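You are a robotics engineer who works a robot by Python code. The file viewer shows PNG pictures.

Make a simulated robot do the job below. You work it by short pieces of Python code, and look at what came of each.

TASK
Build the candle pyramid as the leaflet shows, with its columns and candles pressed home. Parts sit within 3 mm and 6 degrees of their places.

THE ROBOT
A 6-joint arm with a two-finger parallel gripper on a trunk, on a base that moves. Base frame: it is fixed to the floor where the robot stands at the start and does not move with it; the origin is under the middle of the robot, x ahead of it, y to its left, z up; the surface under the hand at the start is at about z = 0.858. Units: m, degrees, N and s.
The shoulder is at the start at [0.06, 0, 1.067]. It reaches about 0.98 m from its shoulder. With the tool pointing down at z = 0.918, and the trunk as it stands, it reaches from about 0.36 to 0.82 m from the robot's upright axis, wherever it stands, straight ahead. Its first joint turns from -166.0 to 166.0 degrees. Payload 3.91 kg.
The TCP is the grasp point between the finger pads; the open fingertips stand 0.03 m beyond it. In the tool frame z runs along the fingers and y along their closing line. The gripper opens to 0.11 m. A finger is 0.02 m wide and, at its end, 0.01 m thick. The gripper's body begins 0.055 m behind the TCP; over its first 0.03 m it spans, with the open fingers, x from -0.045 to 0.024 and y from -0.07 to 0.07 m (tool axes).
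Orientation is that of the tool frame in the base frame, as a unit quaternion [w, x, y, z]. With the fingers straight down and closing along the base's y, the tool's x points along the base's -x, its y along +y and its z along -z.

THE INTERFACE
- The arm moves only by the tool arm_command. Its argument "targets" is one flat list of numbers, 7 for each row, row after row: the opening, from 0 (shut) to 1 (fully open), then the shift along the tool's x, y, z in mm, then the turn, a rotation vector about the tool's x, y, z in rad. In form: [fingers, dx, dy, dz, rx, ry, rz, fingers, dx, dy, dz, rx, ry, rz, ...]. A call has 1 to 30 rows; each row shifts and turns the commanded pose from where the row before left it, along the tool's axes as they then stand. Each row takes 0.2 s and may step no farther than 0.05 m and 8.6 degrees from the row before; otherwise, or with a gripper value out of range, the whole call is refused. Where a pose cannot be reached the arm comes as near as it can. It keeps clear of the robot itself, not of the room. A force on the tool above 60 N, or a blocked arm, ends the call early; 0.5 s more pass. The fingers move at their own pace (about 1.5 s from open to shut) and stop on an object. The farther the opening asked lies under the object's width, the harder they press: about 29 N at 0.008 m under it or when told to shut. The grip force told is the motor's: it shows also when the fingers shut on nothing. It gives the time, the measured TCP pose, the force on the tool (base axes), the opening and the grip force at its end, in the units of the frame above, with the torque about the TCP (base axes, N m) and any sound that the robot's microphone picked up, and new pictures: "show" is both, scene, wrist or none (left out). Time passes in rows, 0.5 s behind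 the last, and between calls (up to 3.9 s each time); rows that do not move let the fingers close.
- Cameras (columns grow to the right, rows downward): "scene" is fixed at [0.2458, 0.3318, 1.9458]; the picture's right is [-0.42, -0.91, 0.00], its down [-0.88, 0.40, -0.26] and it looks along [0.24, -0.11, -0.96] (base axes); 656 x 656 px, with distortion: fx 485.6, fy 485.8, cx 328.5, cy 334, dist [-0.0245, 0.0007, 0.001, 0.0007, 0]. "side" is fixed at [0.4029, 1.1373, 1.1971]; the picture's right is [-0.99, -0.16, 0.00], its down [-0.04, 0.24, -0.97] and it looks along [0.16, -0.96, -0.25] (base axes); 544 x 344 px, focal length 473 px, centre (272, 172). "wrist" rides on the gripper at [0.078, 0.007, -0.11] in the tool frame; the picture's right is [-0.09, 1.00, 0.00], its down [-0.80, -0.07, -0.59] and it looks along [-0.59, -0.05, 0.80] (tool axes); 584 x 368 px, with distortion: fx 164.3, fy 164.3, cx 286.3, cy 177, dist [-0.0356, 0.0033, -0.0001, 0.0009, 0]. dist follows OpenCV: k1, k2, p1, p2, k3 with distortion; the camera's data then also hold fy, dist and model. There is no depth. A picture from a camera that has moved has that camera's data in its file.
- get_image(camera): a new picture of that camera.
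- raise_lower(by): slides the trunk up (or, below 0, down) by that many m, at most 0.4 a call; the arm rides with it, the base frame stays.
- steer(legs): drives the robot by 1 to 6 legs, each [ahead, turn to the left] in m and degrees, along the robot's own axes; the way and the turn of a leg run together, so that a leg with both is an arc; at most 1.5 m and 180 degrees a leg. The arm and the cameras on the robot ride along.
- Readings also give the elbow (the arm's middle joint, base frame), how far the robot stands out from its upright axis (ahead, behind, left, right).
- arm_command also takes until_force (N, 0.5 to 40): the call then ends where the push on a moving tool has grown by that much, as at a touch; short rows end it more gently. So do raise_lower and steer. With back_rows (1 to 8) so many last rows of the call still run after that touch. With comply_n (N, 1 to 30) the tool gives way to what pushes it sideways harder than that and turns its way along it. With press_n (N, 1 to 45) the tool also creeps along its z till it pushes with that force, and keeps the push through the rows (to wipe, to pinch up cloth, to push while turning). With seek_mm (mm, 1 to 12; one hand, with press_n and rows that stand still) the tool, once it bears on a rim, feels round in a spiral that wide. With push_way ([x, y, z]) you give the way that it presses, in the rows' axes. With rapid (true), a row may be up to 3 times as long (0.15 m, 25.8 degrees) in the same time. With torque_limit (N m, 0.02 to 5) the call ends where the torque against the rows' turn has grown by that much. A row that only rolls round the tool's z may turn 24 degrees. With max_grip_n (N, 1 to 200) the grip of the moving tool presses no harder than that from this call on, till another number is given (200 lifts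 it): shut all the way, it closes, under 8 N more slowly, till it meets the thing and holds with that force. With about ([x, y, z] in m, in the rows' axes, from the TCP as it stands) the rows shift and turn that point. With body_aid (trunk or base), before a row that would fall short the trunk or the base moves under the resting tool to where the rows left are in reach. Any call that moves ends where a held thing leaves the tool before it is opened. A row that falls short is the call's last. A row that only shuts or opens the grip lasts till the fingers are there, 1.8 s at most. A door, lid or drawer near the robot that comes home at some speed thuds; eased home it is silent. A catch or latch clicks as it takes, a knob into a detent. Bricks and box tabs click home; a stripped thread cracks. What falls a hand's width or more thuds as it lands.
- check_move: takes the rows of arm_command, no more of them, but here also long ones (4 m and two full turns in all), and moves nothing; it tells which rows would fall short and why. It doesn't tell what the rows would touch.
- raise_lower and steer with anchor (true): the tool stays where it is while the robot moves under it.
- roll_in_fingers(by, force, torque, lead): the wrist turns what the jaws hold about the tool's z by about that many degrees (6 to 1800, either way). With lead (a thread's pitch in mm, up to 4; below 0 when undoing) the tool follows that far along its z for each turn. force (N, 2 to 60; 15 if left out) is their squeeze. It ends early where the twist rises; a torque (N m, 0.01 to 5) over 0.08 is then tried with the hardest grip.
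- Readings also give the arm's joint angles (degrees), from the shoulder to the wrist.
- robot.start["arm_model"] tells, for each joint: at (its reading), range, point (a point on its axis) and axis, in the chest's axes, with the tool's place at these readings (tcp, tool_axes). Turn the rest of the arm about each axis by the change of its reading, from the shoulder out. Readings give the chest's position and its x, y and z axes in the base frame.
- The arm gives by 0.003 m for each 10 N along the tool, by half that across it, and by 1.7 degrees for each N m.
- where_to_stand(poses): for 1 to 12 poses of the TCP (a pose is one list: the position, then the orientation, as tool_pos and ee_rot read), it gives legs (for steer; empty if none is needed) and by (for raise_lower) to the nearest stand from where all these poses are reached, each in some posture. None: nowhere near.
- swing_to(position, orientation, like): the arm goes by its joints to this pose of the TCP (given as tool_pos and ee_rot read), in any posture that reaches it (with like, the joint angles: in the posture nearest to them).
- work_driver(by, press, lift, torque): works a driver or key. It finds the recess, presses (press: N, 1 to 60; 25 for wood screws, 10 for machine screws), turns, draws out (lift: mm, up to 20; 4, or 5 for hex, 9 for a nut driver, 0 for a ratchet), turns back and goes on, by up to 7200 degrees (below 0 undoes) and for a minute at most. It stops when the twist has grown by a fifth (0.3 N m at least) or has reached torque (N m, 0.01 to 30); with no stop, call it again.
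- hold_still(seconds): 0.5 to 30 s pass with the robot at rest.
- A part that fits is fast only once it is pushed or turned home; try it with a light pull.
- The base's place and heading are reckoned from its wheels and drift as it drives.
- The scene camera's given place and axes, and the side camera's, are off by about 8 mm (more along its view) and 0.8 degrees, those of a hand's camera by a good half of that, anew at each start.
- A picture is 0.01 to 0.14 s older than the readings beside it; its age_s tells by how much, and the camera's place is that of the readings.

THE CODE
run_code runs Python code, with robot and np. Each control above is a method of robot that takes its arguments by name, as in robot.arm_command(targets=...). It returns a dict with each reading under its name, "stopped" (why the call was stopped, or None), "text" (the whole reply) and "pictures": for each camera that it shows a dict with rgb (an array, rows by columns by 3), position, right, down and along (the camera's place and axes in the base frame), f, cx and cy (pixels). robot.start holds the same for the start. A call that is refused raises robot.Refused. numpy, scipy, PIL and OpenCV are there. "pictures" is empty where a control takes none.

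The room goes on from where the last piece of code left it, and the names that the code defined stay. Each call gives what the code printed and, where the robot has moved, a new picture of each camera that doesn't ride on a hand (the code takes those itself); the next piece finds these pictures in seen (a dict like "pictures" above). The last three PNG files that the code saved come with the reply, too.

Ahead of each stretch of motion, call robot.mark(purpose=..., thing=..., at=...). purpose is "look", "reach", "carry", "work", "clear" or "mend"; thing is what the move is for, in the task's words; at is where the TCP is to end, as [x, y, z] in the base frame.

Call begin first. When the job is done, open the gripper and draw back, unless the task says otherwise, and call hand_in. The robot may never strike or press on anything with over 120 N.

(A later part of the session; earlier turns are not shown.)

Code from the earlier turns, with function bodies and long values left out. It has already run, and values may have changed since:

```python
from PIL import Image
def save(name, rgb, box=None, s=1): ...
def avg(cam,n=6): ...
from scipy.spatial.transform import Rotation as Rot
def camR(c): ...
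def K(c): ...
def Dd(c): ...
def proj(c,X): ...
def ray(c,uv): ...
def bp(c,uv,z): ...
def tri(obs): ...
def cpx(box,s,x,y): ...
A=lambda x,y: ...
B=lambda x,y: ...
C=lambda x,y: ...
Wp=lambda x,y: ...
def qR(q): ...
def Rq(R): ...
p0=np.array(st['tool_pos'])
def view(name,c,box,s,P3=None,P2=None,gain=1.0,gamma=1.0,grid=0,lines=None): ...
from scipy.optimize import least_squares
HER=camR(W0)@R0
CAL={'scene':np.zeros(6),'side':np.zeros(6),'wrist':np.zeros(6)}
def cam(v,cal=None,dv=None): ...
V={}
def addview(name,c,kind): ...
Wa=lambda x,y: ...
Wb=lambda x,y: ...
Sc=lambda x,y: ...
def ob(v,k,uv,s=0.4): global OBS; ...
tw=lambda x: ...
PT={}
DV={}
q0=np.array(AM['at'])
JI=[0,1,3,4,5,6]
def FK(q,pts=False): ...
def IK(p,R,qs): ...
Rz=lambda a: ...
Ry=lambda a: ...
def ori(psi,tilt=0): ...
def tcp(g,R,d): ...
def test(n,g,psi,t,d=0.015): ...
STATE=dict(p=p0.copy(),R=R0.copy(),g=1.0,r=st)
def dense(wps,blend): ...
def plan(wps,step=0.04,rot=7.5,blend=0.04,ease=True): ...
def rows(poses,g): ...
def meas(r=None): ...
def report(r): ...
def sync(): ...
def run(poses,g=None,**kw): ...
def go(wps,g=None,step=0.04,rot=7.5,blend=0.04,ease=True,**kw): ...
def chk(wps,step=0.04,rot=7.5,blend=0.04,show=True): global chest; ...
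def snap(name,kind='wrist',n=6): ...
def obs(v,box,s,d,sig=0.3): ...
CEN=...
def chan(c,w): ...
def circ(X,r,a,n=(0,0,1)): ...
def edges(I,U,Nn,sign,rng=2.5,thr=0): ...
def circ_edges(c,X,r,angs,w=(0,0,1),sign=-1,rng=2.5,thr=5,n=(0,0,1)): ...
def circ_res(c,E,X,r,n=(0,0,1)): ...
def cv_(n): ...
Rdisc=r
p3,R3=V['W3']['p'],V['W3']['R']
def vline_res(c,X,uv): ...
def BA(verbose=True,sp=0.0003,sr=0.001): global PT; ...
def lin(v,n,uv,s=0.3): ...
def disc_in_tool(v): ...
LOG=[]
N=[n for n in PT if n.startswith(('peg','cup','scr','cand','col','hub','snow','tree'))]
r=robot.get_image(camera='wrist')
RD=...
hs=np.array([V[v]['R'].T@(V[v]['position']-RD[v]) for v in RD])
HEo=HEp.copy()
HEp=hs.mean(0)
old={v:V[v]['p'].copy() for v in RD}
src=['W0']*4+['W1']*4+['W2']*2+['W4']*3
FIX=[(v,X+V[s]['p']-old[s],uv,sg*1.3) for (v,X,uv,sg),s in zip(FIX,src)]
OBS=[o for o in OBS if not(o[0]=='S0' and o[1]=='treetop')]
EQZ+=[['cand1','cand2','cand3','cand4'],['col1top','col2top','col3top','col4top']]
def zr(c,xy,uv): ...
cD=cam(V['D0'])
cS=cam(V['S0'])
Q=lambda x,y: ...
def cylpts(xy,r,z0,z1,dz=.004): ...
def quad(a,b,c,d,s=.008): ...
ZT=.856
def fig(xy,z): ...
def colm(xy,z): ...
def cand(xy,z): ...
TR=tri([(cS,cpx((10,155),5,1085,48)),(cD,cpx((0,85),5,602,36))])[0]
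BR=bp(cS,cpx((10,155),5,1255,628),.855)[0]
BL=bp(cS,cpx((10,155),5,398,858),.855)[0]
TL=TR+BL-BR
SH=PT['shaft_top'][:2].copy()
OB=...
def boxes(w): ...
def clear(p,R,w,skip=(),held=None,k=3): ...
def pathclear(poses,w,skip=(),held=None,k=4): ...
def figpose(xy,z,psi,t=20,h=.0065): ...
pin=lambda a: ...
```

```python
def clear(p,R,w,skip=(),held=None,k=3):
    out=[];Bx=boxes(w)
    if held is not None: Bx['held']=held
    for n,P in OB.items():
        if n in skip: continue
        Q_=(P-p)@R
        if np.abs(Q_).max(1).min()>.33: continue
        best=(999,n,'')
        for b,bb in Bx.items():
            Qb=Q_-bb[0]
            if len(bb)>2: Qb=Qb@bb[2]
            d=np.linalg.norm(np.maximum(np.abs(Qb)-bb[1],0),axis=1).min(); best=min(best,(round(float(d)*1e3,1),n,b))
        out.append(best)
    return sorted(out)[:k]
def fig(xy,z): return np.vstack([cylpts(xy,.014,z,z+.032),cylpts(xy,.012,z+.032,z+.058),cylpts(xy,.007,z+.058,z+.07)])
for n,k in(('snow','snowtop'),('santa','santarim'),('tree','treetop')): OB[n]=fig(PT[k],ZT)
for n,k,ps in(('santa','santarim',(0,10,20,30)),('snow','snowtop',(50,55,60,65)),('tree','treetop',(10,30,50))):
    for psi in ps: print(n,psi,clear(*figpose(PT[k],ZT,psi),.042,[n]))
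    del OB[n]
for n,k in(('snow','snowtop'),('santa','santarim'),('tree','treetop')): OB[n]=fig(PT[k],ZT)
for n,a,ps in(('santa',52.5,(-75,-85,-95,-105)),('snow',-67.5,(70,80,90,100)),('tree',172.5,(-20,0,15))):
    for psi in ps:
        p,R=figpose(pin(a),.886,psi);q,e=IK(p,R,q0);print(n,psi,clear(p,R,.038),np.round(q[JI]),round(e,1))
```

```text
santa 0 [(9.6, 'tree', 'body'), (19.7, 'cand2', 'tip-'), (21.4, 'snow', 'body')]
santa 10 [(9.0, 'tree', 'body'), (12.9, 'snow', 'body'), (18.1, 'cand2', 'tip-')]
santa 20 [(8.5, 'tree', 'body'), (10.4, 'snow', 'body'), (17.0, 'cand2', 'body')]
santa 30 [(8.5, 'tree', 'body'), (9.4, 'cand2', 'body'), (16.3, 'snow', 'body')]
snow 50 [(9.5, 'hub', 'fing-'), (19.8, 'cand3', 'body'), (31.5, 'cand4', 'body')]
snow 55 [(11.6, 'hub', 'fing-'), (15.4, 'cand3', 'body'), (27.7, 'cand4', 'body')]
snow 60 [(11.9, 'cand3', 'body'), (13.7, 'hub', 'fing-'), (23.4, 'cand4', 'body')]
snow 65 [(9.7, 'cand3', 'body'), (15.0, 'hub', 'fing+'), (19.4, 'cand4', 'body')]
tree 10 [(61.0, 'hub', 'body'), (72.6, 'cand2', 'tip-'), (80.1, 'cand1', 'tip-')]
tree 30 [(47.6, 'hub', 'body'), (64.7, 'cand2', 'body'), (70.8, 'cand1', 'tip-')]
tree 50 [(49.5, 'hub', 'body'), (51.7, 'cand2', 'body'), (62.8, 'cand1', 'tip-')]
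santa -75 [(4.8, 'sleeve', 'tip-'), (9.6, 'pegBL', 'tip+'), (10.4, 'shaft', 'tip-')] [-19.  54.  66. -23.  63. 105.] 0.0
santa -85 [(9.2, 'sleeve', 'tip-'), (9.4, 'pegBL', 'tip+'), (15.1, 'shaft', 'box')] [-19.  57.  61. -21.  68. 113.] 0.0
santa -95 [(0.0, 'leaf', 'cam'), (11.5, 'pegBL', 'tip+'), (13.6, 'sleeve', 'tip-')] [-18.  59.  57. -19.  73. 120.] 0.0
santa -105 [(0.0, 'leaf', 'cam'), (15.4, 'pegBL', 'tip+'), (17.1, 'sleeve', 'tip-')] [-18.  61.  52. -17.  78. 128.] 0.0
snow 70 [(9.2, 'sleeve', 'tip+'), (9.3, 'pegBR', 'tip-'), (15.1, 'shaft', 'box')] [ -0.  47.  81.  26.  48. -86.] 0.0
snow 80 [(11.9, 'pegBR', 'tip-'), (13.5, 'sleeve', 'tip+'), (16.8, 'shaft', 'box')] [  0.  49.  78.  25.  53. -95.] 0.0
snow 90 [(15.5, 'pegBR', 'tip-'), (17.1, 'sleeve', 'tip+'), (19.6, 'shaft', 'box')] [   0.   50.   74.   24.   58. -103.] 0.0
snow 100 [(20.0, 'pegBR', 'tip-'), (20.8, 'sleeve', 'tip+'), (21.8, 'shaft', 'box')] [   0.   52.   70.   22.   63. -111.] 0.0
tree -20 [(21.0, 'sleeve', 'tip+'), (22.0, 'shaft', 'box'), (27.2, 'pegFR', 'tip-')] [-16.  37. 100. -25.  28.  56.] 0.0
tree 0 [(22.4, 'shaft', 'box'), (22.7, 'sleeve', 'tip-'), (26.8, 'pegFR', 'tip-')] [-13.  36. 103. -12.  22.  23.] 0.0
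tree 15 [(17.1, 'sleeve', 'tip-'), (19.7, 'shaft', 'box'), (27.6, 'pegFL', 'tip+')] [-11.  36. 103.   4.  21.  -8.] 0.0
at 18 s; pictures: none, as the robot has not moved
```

```python
def blendR(Ra,Rb,t): return Rot.from_rotvec(t*Rot.from_matrix(Rb@Ra.T).as_rotvec()).as_matrix()@Ra
def campose():
    c=robot.get_image(camera='wrist')['pictures']['wrist']; R=camR(c).T@HER; return c['position']-R@HEp,R
def run(poses,g=None,**kw):
    g=STATE['g'] if g is None else g
    assert len(poses)<=30,len(poses)
    r=robot.arm_command(targets=rows(poses,g),**kw); STATE['r']=r
    STATE['p'],STATE['R']=poses[-1][0].copy(),poses[-1][1].copy(); STATE['g']=float(np.ravel(g)[-1])
    report(r)
    p1,R1=meas(r);p2,R2=campose();pm=(p1+p2)/2;Rm=blendR(R1,R2,.5)
    LOG.append((STATE['p'].copy(),p1,p2,STATE['R'].copy(),R1,R2))
    free=not(r['stopped'] or 'press_n' in kw or 'comply_n' in kw) and np.linalg.norm(pm-STATE['p'])<.004
    k=.4 if free else 1
    STATE['p']=STATE['p']+k*(pm-STATE['p']);STATE['R']=blendR(STATE['R'],Rm,k if not free else .3)
    print('   est',STATE['p'])
    return r
def snap(name,kind='wrist',n=6):
    c,_=avg(kind,n); v=addview(name,c,kind)
    if kind=='wrist': v['p']=STATE['p'].copy(); v['R']=STATE['R'].copy()
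    return v
def snaps(i):
    snap('W%s'%i);snap('S%s'%i,'scene');snap('D%s'%i,'side')
STATE['p']=V['W7']['p']+DV['W7'][:3];STATE['R']=blendR(STATE['R'],V['W7']['R'],.5)
pa,Ra=STATE['p'].copy(),STATE['R'].copy(); a,b=disc_in_tool('W7'); ctr=pa+Ra@a;print(ctr,SH)
angs=np.cumsum([2,4,6,6,6,4,2])
poses=[(ctr+Rz(t)@(pa-ctr),Rz(t)@Ra) for t in angs]
print(pathclear(poses,.018,['shaft','sleeve']))
robot.mark(purpose='work',thing='turntable',at=list(poses[-1][0]))
run(poses,0)
robot.mark(purpose='clear',thing='turntable',at=list(STATE['p']-STATE['R'][:,2]*.07))
pa,Ra=STATE['p'].copy(),STATE['R'].copy()
poses=[(pa,Ra)]+plan([(pa-Ra[:,2]*.07,Ra)],step=.025)
run(poses,.38)
snaps(8)
view('a.png',cam(V['W8']),(100,0,520,210),4,[PT[n] for n in N],grid=10,gamma=.7)
view('b.png',cam(V['S8']),(265,185,385,305),9,None,grid=10,gamma=.8)
```

```text
W7 [ 0.0192 -0.0001  0.0383] [-0.028  -0.1394] 0.09244690867414954
[0.7032 0.1142 0.8868] [0.703  0.1141]
[(53.6, 'pegBR', 'fing-', 0), (53.8, 'pegFR', 'fing+', 0), (58.8, 'pegBL', 'tip-', 1), (59.4, 'pegFL', 'tip+', 0)]
t 19.5 stop None pos [0.7081 0.1008 0.9273] err mm [ 0.2 -0.6 -0.2] rot [0.04 0.18 0.25] F [-1.7, -1.4, 1.0] T [-0.05, 0.03, 0.07] w 0.0171 29.0 q [2.8, 59.9, 0.0, 61.8, 40.9, 82.7, -127.8]
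   >> joints allow a turn about the tool's z of: [300.0, -40.0]
   est [0.7079 0.1012 0.9273]
t 21.5 stop None pos [0.7256 0.0538 0.9766] err mm [ 0.2 -0.9 -0.2] rot [0.03 0.12 0.18] F [-0.3, 0.4, 0.4] T [0.01, -0.01, -0.01] w 0.042 0.1 q [6.5, 60.3, 0.0, 52.7, 39.1, 91.4, -124.8]
   >> joints allow a turn about the tool's z of: [290.0, -40.0]
   est [0.7253 0.0543 0.9769]
at 22 s; pictures: scene, side, a.png, b.png
```

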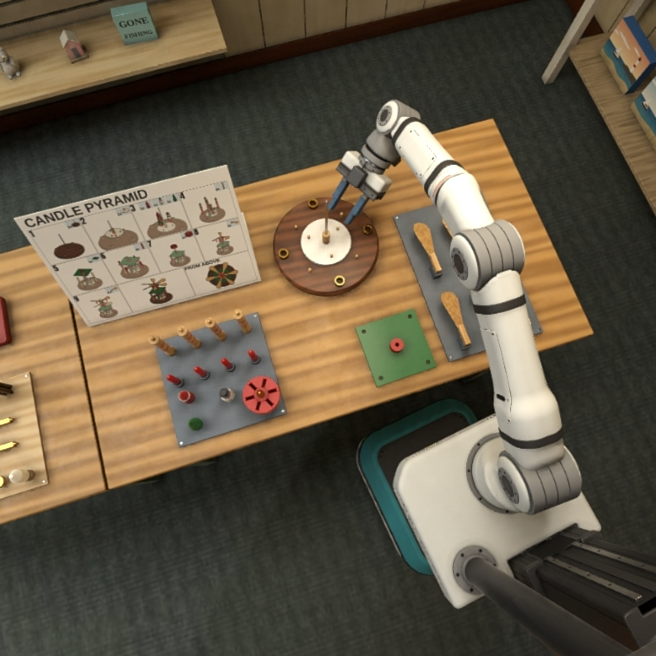

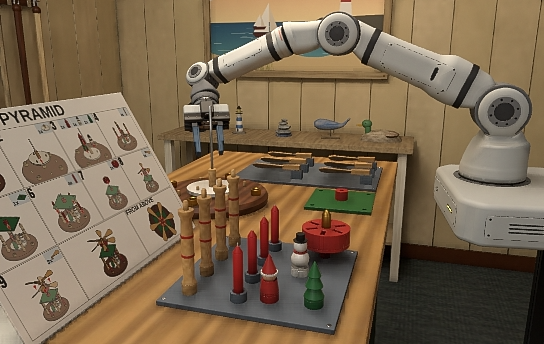

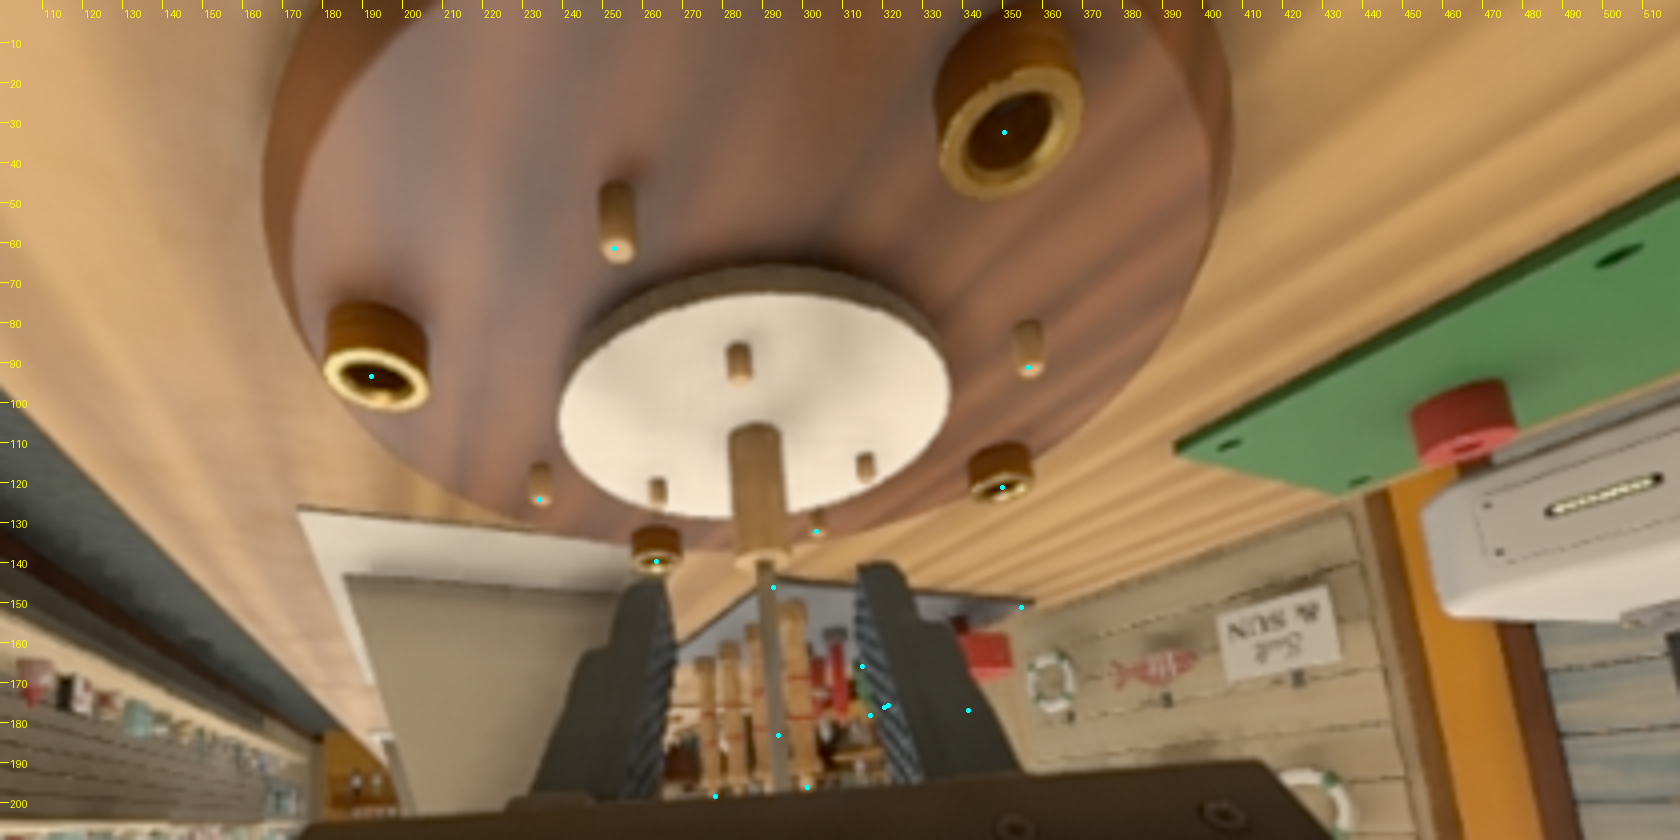

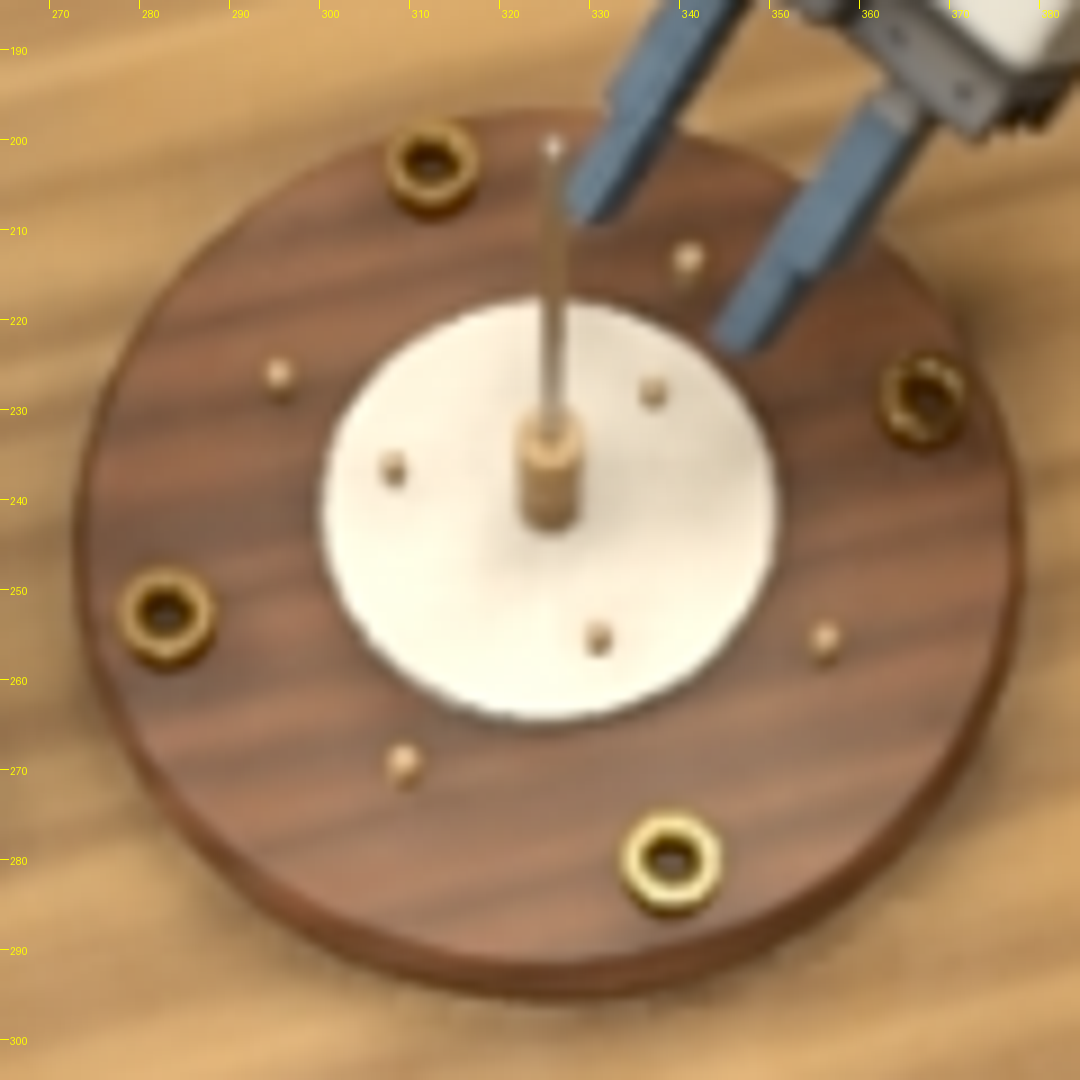

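```python
obs('W8',(100,0),4,dict(pegBR=(618,250),pegFR=(1030,368),pegBL=(541,499),pegFL=(818,530),cupback=(376,379),cupright=(1010,133),cupfront=(1002,487),cupleft=(657,562),rh2=(1619,255),rh1=(1229,444),roof_top=(1467,445),tB=(741,380),tA=(659,503),tC=(867,479)),0.35)
obs('S0',(265,185),9,dict(tA=(392,466),tB=(654,390),tC=(597,635)),0.35)
lin('W8','shaft_top',cpx((100,0),4,779,770),.3)
EQZ.append(['tA','tB','tC']);CEN.append((['tA','tB','tC'],['shaft_bot'],.0004))
BA(['shaft','peg','cup','t'],sp=0.0005,sr=0.0017)
def fitcirc(views,X,r,angs=np.arange(0,360,4),w=(0,0,1),sign=-1,thr=8,rng=2.5,fixr=False,fixz=False):
    X=np.array(X,float)
    for it in range(3):
        Es=[(c,circ_edges(c,X,r,angs,w,sign,rng,thr)) for c in views];z0,r0=X[2],r
        s=least_squares(lambda x:np.concatenate([circ_res(c,E,x[:3],x[3]) for c,E in Es]+[[(x[3]-r0)*1e5*fixr,(x[2]-z0)*1e5*fixz]]),[*X,r],x_scale=.001,loss='cauchy',f_scale=.3);X=s.x[:3];r=s.x[3]
    return X,r,[(len(E),round(float(np.median(np.abs(circ_res(c,E,X,r)))),2)) for c,E in Es]
print('disc',fitcirc([cv_('W8'),cam(V['S8'])],[*SH,.885],Rdisc))
print('disc',fitcirc([cv_('W8')],[*SH,.885],Rdisc,fixr=True))
print('base top',fitcirc([cv_('W8'),cv_('W4'),cv_('W7'),cv_('W1')],[*SH,.876],.122,w=(1,1,1),sign=0,thr=4))
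for k in('tA','tB','tC'): d=PT[k][:2]-SH;print(k,np.hypot(*d),np.degrees(np.arctan2(d[1],d[0])))
```

```text
rms 0.6381966516702621 fix [ 0.1  0.6 -0.1  0.4 -0.2  0.6 -0.4  1.2  1.3 -0.4 -0.4  0.3 -0.8 -1.2  0.7 -0.1  0.2 -0.2 -0.7 -1.  -0.2 -0.4 -0.9  0.8 -0.7 -1.9] [ 0.8 -1.5  1.6  0.5 -1.4 -0.8 -1.6  0.7] [-0.3  0.9 -1.4 -0.3]
scene [ 4.2  2.2 10.2] [-0.25  1.08 -0.57] sd [2.5 2.5 1.4] [0.13 0.13 0.09]
side [-2.6 -0.6 -5.9] [ 0.1  -0.06 -0.37] sd [1.6 1.6 1.5] [0.08 0.09 0.09]
wrist [-3.8 -4.4 -0.4] [-0.2 -0.7  0.3] sd [0.4 0.4 0.5] [0.07 0.08 0.08]
S0 44 rms 0.26 [] 
D0 36 rms 0.38 [('cupback', [-1.8, 0.2])] 
W0 21 rms 0.23 [] ([-0.1, 0.2, 0.7], [0.07, 0.07, -0.03])
W1 21 rms 0.19 [] ([-0.0, 0.1, -0.2], [0.01, -0.04, 0.04])
W2 11 rms 0.17 [] ([0.3, -0.5, -0.0], [0.03, -0.06, 0.02])
W4 9 rms 0.23 [] ([0.1, -0.9, -0.2], [-0.08, 0.04, -0.04])
W6 6 rms 0.17 [] ([0.1, 0.5, 0.2], [-0.01, 0.04, -0.02])
W7 6 rms 0.20 [] ([-0.1, 0.5, -0.1], [0.0, -0.05, 0.05])
W5 6 rms 0.33 [('cupleft', [-1.0, 0.1])] ([-0.5, 0.5, 0.4], [0.08, 0.0, -0.07])
W8 14 rms 0.14 [] ([0.4, -0.1, 0.0], [0.02, 0.02, 0.01])
cupback [0.8077 0.1    0.8887] [0.5 0.6 0.5]
cupfront [0.5975 0.1278 0.8887] [0.4 0.5 0.4]
cupleft [0.7165 0.2192 0.8888] [0.5 0.6 0.5]
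cupright [0.6889 0.0087 0.8887] [0.5 0.5 0.5]
pegBL [0.7677 0.1637 0.8883] [0.5 0.6 0.5]
pegBR [0.7523 0.049  0.8885] [0.4 0.5 0.5]
pegFL [0.6532 0.1793 0.888 ] [0.4 0.5 0.5]
pegFR [0.638  0.0644 0.8882] [0.4 0.5 0.5]
shaft_bot [0.7028 0.114  0.8765] [0.3 0.5 1.1]
shaft_top [0.7029 0.114  1.0735] [0.4 0.5 0.9]
tA [0.7278 0.1478 0.8949] [0.6 0.8 0.6]
tB [0.7187 0.0759 0.895 ] [0.5 0.7 0.6]
tC [0.6611 0.1194 0.8949] [0.6 0.7 0.6]
treetop [0.4353 0.555  0.921 ] [0.7 1.3 0.7]
tt_top [0.396  0.241  0.8993] [0.4 0.6 0.5]
disc (array([0.7026, 0.1141, 0.8869]), np.float64(0.06002815966986853), [(86, 0.1), (90, 0.09)])
disc (array([0.7028, 0.1136, 0.8872]), np.float64(0.05976684223932515), [(86, 0.1)])
base top (array([0.7027, 0.1147, 0.8758]), np.float64(0.12327442516113798), [(70, 0.22), (63, 0.22), (66, 0.37), (87, 0.31)])
tA 0.041816291275524595 53.61450822236542
tB 0.0412685042792425 -67.71270562830007
tC 0.04229625841026622 172.87585100118173
at 22 s; pictures: none, as the robot has not moved
```

```python
cD=cam(V['D0']);cS=cam(V['S0'])
ims=[view(None,cD,(197,180,227,200),22,[[*SH,.876],[*SH,.881]],grid=5,gamma=.6),view(None,cv_('W1'),(251,162,281,182),22,[[*SH,.876],[*SH,.881]],grid=5,gamma=.7),view(None,cS,(311,232,341,252),22,[[*SH,.876],[*SH,.881]],grid=5,gamma=.7),
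 view(None,cam(V['D8']),(180,175,240,215),11,None,grid=5,gamma=.6)]
def tile(name,ims,nc=2):
    w=max(i.width for i in ims);h=max(i.height for i in ims);T=Image.new('RGB',(w*nc,h*((len(ims)+nc-1)//nc)))
    for k,i in enumerate(ims): T.paste(i,(w*(k%nc),h*(k//nc)))
    T.save(name)
tile('a.png',ims)
view('b.png',cv_('W4'),(150,0,400,60),6,None,gamma=.7)
```

```text
at 22 s; pictures: a.png, b.png
```

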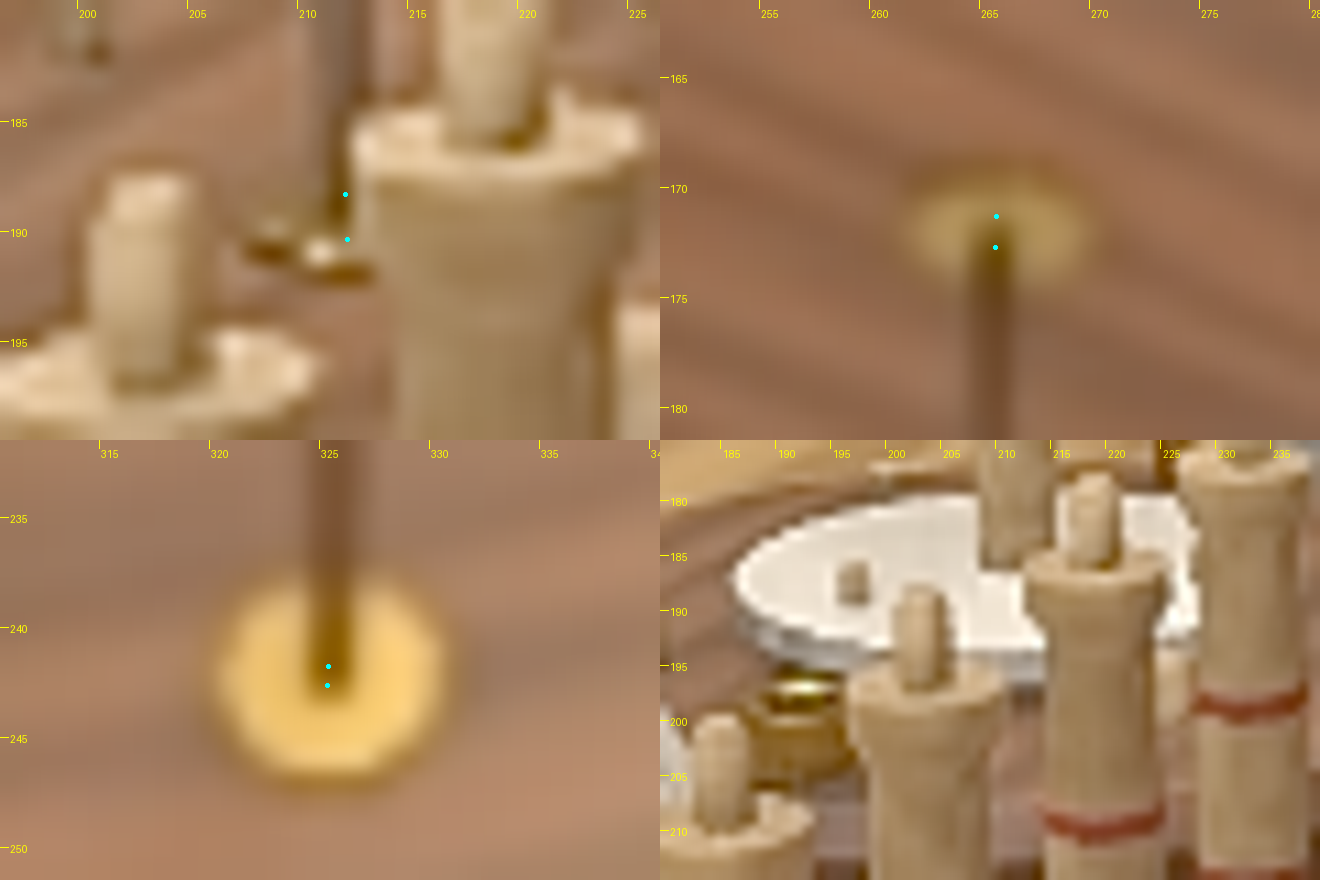

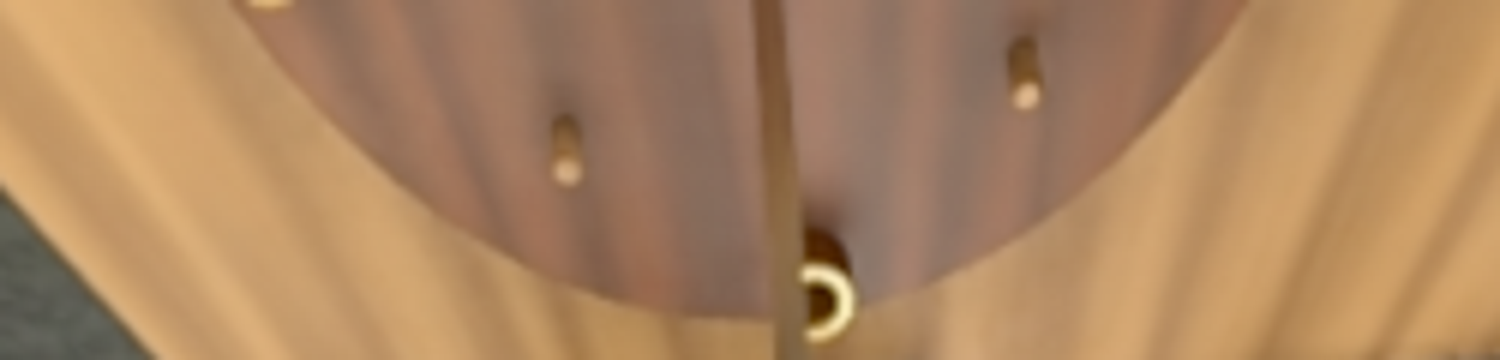

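```python
a,b=disc_in_tool('W4'); c=cam(dict(V['W4'],R=R3,p=p3)); Xc=p3+R3@a
for t in(.005,.006,.007,.008):
    U=proj(c,circ(Xc-[0,0,t],Rdisc,[260]));print(t,U)
print(np.round(chan(V['W4'],(1,1,1))[66:88,296]))
print(np.round(chan(V['W3'],(1,1,1))[66:88,296]))
# washer top ellipse in scene and W1
for vs in(['S0'],['W1'],['S0','W1']):
    cs_=[cv_(v) for v in vs];X=np.array([*SH,.878]);r=.011
    for it in range(3):
        Es=[(c,circ_edges(c,X,r,np.arange(0,360,8),(1,1,-1),-1,1.5,5)) for c in cs_]
        s=least_squares(lambda x:np.concatenate([circ_res(c,E,[*SH,x[0]],x[1]) for c,E in Es]),[X[2],r],x_scale=.001,loss='cauchy',f_scale=.3);X[2],r=s.x
    print(vs,X,r)
print('table z from tray and roof:',bp(cv_('W2'),[cpx((180,0),6,800,688)],.852))
L=[circ([*SH,z],Rdisc,np.arange(0,361,10)) for z in(.887,.881)]+[circ([*SH,.876],.123,np.arange(0,361,10))]
view('a.png',cv_('W8'),(230,55,350,145),12,None,gamma=.7,lines=L)
```

```text
W4 [ 0.0192 -0.0001  0.0382] [ 0.019  -0.0994] 0.1063619689471859
0.005 [[283.2592  76.2276]]
0.006 [[283.1511  74.6817]]
0.007 [[283.0435  73.1423]]
0.008 [[282.9363  71.6094]]
[339. 326. 314. 305. 311. 299. 288. 286. 284. 285. 284. 284. 282. 282. 283. 279. 244. 281. 449. 460. 448. 444.]
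[144. 134. 118. 111. 105.  92.  83.  86.  86.  93.  97. 107. 111. 118. 118. 142. 241. 323. 396. 397. 395. 394.]
['S0'] [0.703  0.1141 0.8787] 0.011327036465899146
['W1'] [0.703  0.1141 0.879 ] 0.010833200142949707
['S0', 'W1'] [0.703  0.1141 0.879 ] 0.011179450016465356
table z from tray and roof: [[0.3731 0.3652 0.852 ]]
at 22 s; pictures: a.png
```

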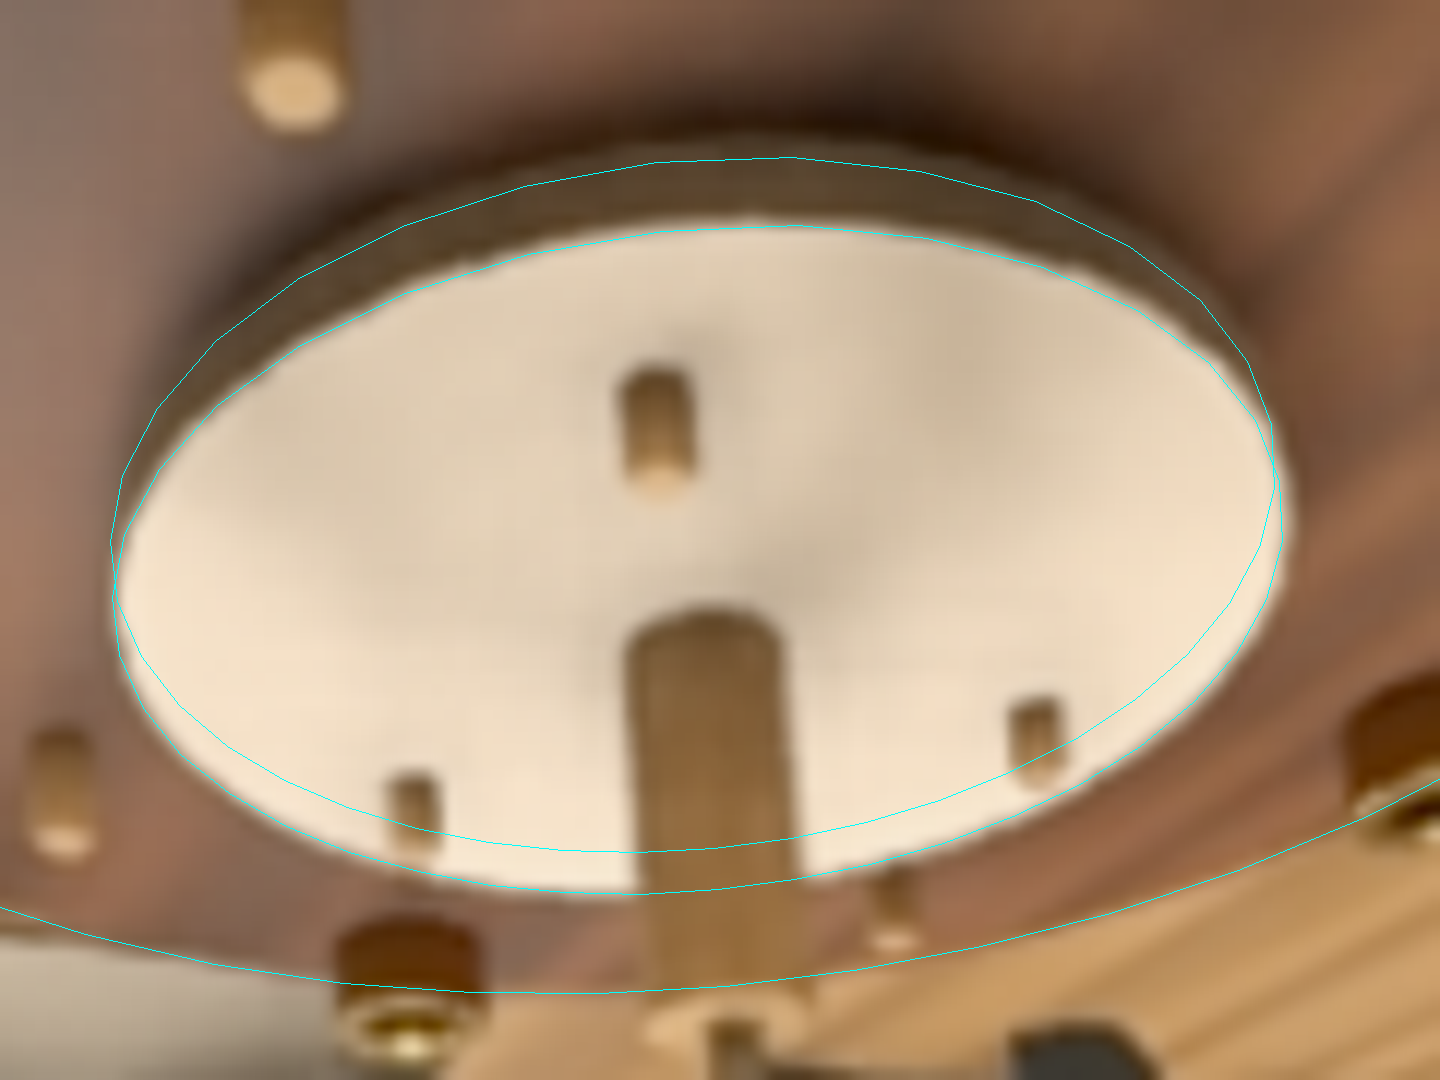

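```python
ZD=.887
OB['disc']=cylpts(SH,.06,.879,ZD)
pg,Rg=figpose(PT['santarim'],ZT,10)
wps=[(np.array([.63,.05,1.02]),ori(85,35)),(np.array([.50,.30,1.04]),ori(40,20)),(pg+[0,0,.11],Rg),(pg+[0,0,.022],Rg)]
poses=chk(wps,blend=[.06,.1,.04]);print(pathclear(poses,.044))
robot.mark(purpose='reach',thing='Santa figure',at=list(pg))
if pathclear(poses,.044)[0][0]>4:
    run(poses,.40);snaps(9)
    N=[n for n in PT if n.startswith(('peg','cup','scr','cand','col','hub','snow','tree','santa'))]
    L=[circ([*PT['santarim'][:2],ZT],.0133,np.arange(0,361,10))]
    view('a.png',cam(V['W9']),(150,0,430,210),5,[PT[n] for n in N],grid=10,gamma=.7,lines=L)
```

```text
0 [0.714  0.0538 0.982 ] [   7.   56.   60.   39.   87. -124.] 0.0
3 [0.6423 0.0595 1.0131] [   6.   36.   91.   41.   64. -116.] 0.0
6 [0.5819 0.1426 1.0274] [ -6.  22. 109.  41.  43. -91.] 0.0
9 [0.5301 0.2455 1.0348] [-23.  17. 114.  23.  30. -44.] 0.0
12 [0.4998 0.3565 1.0304] [-40.  22. 107.  -4.  31.   9.] 0.0
15 [0.4933 0.4706 1.0139] [-51.  33.  91. -16.  40.  42.] 0.0
18 [0.4901 0.5501 0.9542] [-56.  47.  76. -20.  45.  59.] 0.0
20 [0.4901 0.5501 0.9137] [-56.  50.  77. -22.  41.  61.] 0.0
every row is in reach
[(7.8, 'santa', 'tip+', 20), (21.3, 'cand2', 'tip-', 19), (27.0, 'shaft', 'tip-', 2), (27.2, 'tree', 'fing+', 20)]
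t 26.2 stop None pos [0.492  0.552  0.9136] err mm [ 1.9  1.9 -0.1] rot [ 0.11 -0.22  0.03] F [0.3, 0.6, 0.4] T [0.05, 0.03, -0.02] w 0.0443 0.1 q [-56.1, 49.9, 0.0, 76.7, -21.9, 41.3, 61.1]
   >> joints allow a turn about the tool's z of: [110.0, -230.0]
   est [0.4908 0.5509 0.9136]
at 26 s; pictures: scene, side, a.png
```

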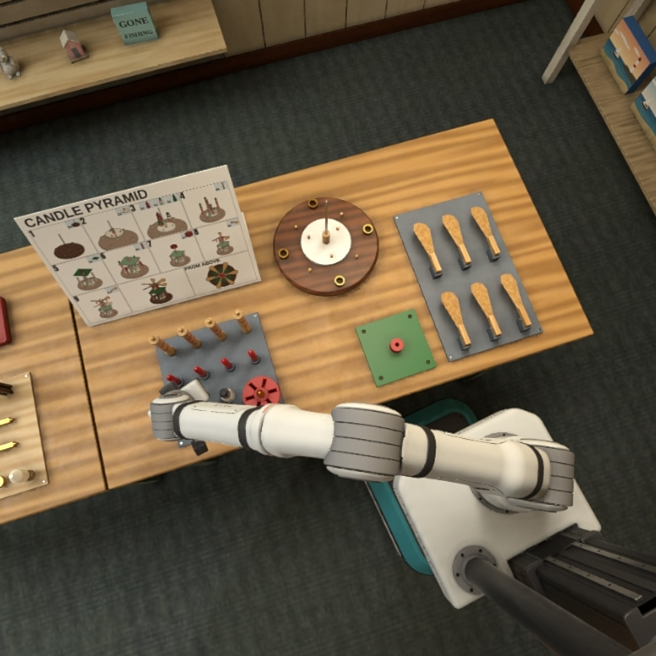

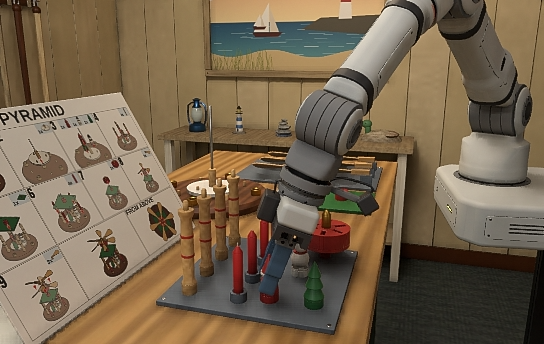

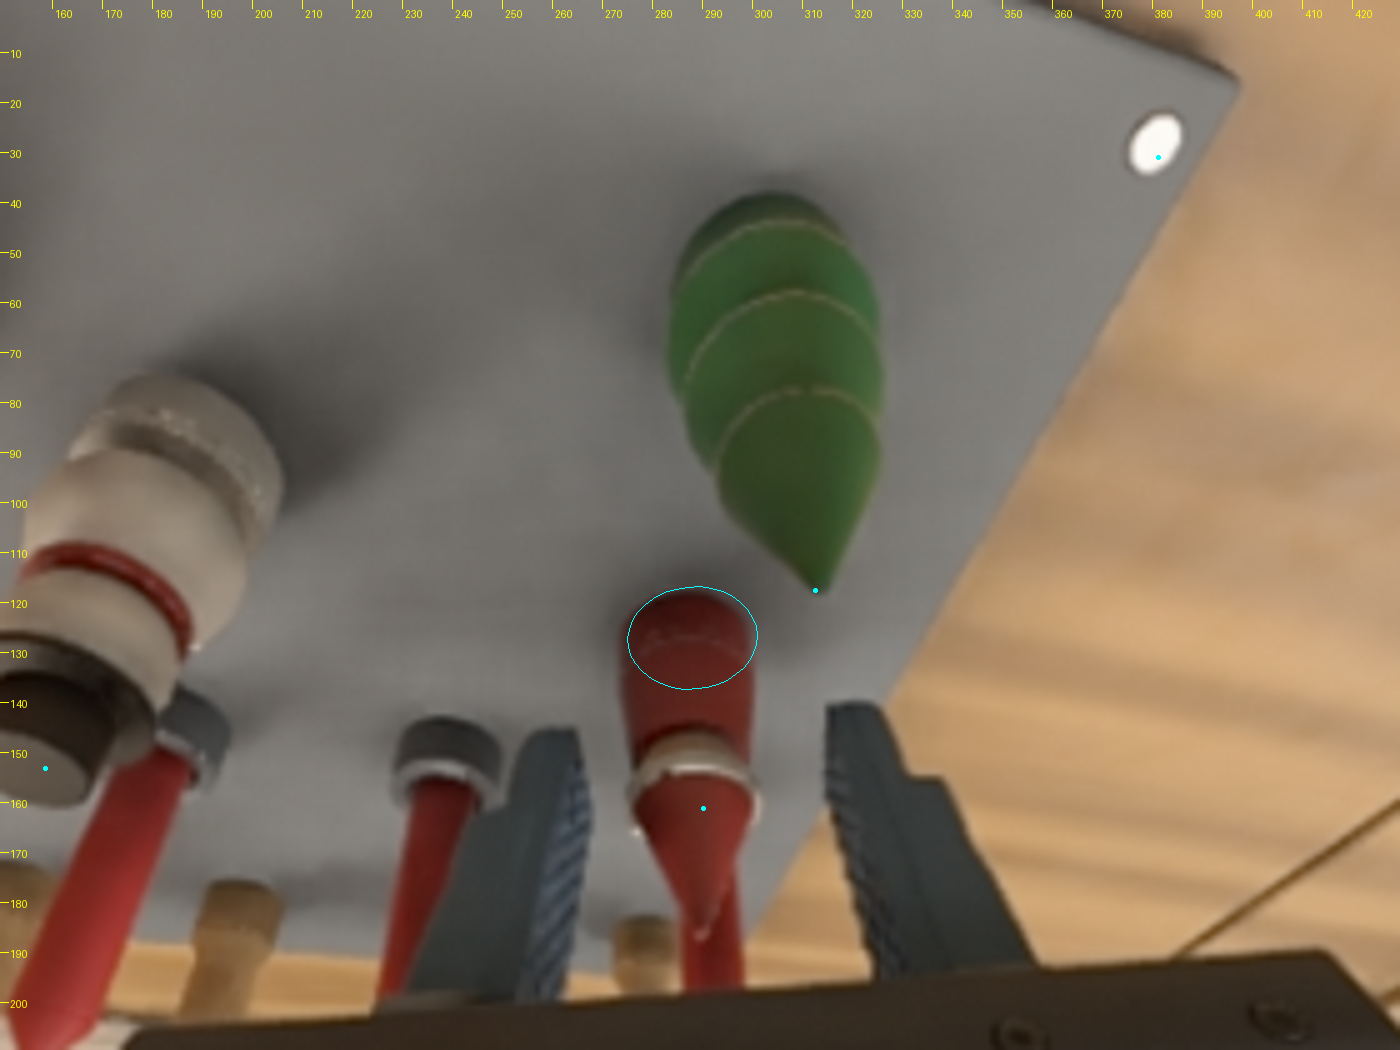

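```python
obs('W9',(150,0),5,dict(scrA=(1155,143),treetop=(820,594),snowtop=(33,772),santarim=(695,806),santatop=(701,936)),0.4)
obs('D0',(225,205),12,dict(santatop=(527,580)),0.5)
CEN.append((['santatop'],['santarim'],.0002))
BA(['scr','santa','snow','tree','cand','col'],sp=0.0005,sr=0.0017)
def loc(v):
    d=DV.get(v,np.zeros(6)); return V[v]['p']+d[:3],Rot.from_rotvec(d[3:]).as_matrix()@V[v]['R']
print(loc('W9')[0],STATE['p'])
c=cv_('W9')
print(fitcirc([c],[*PT['santarim'][:2],ZT],.0133,np.arange(105,265,5),w=(1,-1,0),thr=2,fixz=True))
L=[circ([*PT['santarim'][:2],z],.0133,np.arange(0,361,10)) for z in(ZT,ZT+.013)]
view('a.png',c,(255,105,325,195),12,[PT['santarim'],PT['santatop']],grid=10,gamma=.6,lines=L)
```

```text
rms 0.6392891065882412 fix [ 0.3  0.5  0.1  0.4 -0.1  0.7 -0.3  1.3  1.4 -0.4 -0.2  0.3 -0.7 -1.1  0.8  0.   0.1  0.1 -0.8 -0.8 -0.2 -0.7 -0.9  0.5 -0.7 -1.9] [ 0.6 -1.6  1.4  0.4 -1.5 -0.9 -1.7  0.6] [-0.4  1.  -1.4 -0.3]
scene [4.3 1.8 9.6] [-0.26  1.08 -0.52] sd [2.4 2.3 1.2] [0.12 0.13 0.07]
side [-3.7 -1.6 -5.4] [ 0.13 -0.04 -0.3 ] sd [1.3 1.4 1.3] [0.07 0.09 0.07]
wrist [-3.7 -4.4 -0.3] [-0.23 -0.76  0.28] sd [0.4 0.4 0.4] [0.07 0.08 0.07]
S0 44 rms 0.27 [] 
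D0 37 rms 0.38 [('cupback', [-1.8, 0.2])] 
W0 21 rms 0.23 [] ([-0.1, 0.2, 0.6], [0.06, 0.09, -0.01])
W1 21 rms 0.19 [] ([0.0, 0.0, -0.2], [-0.02, -0.03, 0.05])
W2 11 rms 0.18 [] ([0.3, -0.7, 0.0], [0.05, -0.07, 0.03])
W4 9 rms 0.20 [] ([0.1, -1.0, -0.2], [-0.08, 0.05, -0.03])
W6 6 rms 0.17 [] ([0.0, 0.5, 0.2], [-0.02, 0.04, -0.01])
W7 6 rms 0.20 [] ([-0.1, 0.5, 0.0], [-0.0, -0.05, 0.05])
W5 6 rms 0.34 [('cupleft', [-1.0, 0.1])] ([-0.5, 0.4, 0.3], [0.08, 0.01, -0.07])
W8 14 rms 0.13 [] ([0.4, -0.1, 0.1], [0.02, 0.01, 0.01])
W9 5 rms 0.12 [] ([0.2, 0.3, -0.2], [0.02, -0.04, -0.03])
cand1 [0.5391 0.5585 0.9374] [0.7 1.  0.6]
cand2 [0.5317 0.4991 0.9374] [0.7 1.  0.6]
cand3 [0.5236 0.4392 0.9373] [0.6 0.9 0.6]
cand4 [0.5163 0.3798 0.9373] [0.6 0.9 0.6]
col1top [0.6126 0.547  0.9948] [0.8 1.  0.7]
col2top [0.6055 0.4871 0.9948] [0.8 0.9 0.7]
col3top [0.5973 0.4287 0.9949] [0.8 0.9 0.7]
col4top [0.5895 0.3689 0.9949] [0.8 0.9 0.7]
santarim [0.4971 0.5502 0.8997] [0.6 0.5 0.6]
santatop [0.4971 0.5501 0.9257] [0.6 0.6 0.6]
scrA [0.4123 0.6028 0.8571] [0.5 0.6 0.6]
scrB [0.3818 0.3719 0.8571] [0.5 0.8 0.5]
scrC [0.614  0.3409 0.8573] [0.5 0.7 0.5]
snowtop [0.4629 0.4672 0.9239] [0.5 0.6 0.6]
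treetop [0.435  0.5554 0.9219] [0.5 0.6 0.6]
[0.491  0.5512 0.9134] [0.4908 0.5509 0.9136]
(array([0.4994, 0.5504, 0.856 ]), np.float64(0.013462511355133704), [(32, 0.08)])
at 26 s; pictures: a.png
```

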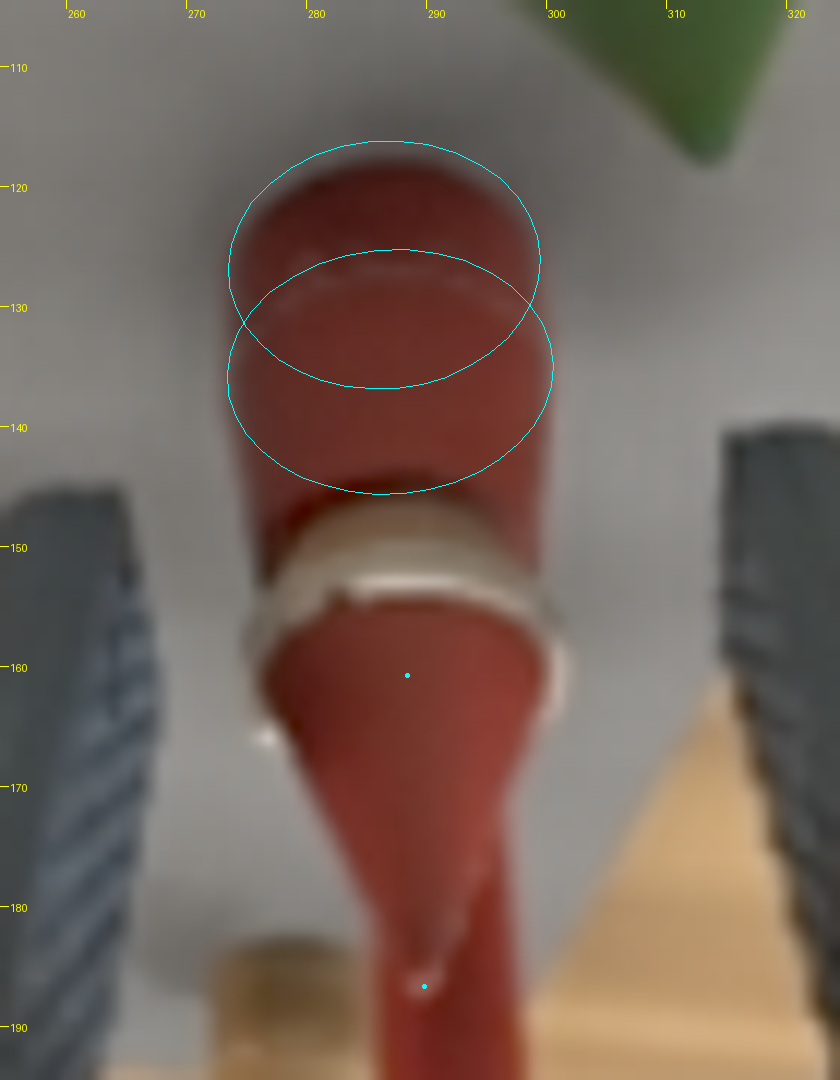

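```python
ZT=.8575
def adopt(v): STATE['p'],STATE['R']=loc(v)
adopt('W9')
xy=np.array([.4974,.5502]);pg,Rg=figpose(xy,ZT,10)
def grab(pg,Rg,gopen,step=.012,gclose=0):
    poses=plan([(pg,Rg)],step=step);G=[gopen]*len(poses)+[gclose];poses+=[poses[-1]]
    return run(poses,G)
grab(pg,Rg,.40)
snaps(10)
c=cam(V['W10'])
X,r,e=fitcirc([c],[*xy,ZT],.0134,np.arange(125,250,5),w=(1,-1,0),thr=2,fixz=True,fixr=True);print(X,r,e)
L=[circ([*xy,z],.0134,np.arange(0,361,10)) for z in(ZT,ZT+.013)]
view('a.png',c,(255,115,325,205),12,[PT['santarim'],PT['santatop']],grid=10,gamma=.6,lines=L)
view('b.png',cam(V['D10']),(235,245,305,315),12,[PT['santarim'],PT['santatop']],grid=10,gamma=.7,lines=L)
```

```text
t 28.2 stop None pos [0.4913 0.5493 0.8924] err mm [ 1.2  0.4 -0.8] rot [ 0.02 -0.23 -0.1 ] F [-0.2, -0.9, -0.9] T [-0.01, 0.04, -0.01] w 0.026 29.6 q [-56.1, 51.1, 0.0, 77.8, -23.0, 39.1, 62.5]
   >> joints allow a turn about the tool's z of: [110.0, -230.0]
   est [0.4904 0.5491 0.8929]
[0.4989 0.5507 0.8575] 0.013399927584667681 [(25, 0.11)]
at 28 s; pictures: scene, side, a.png, b.png
```

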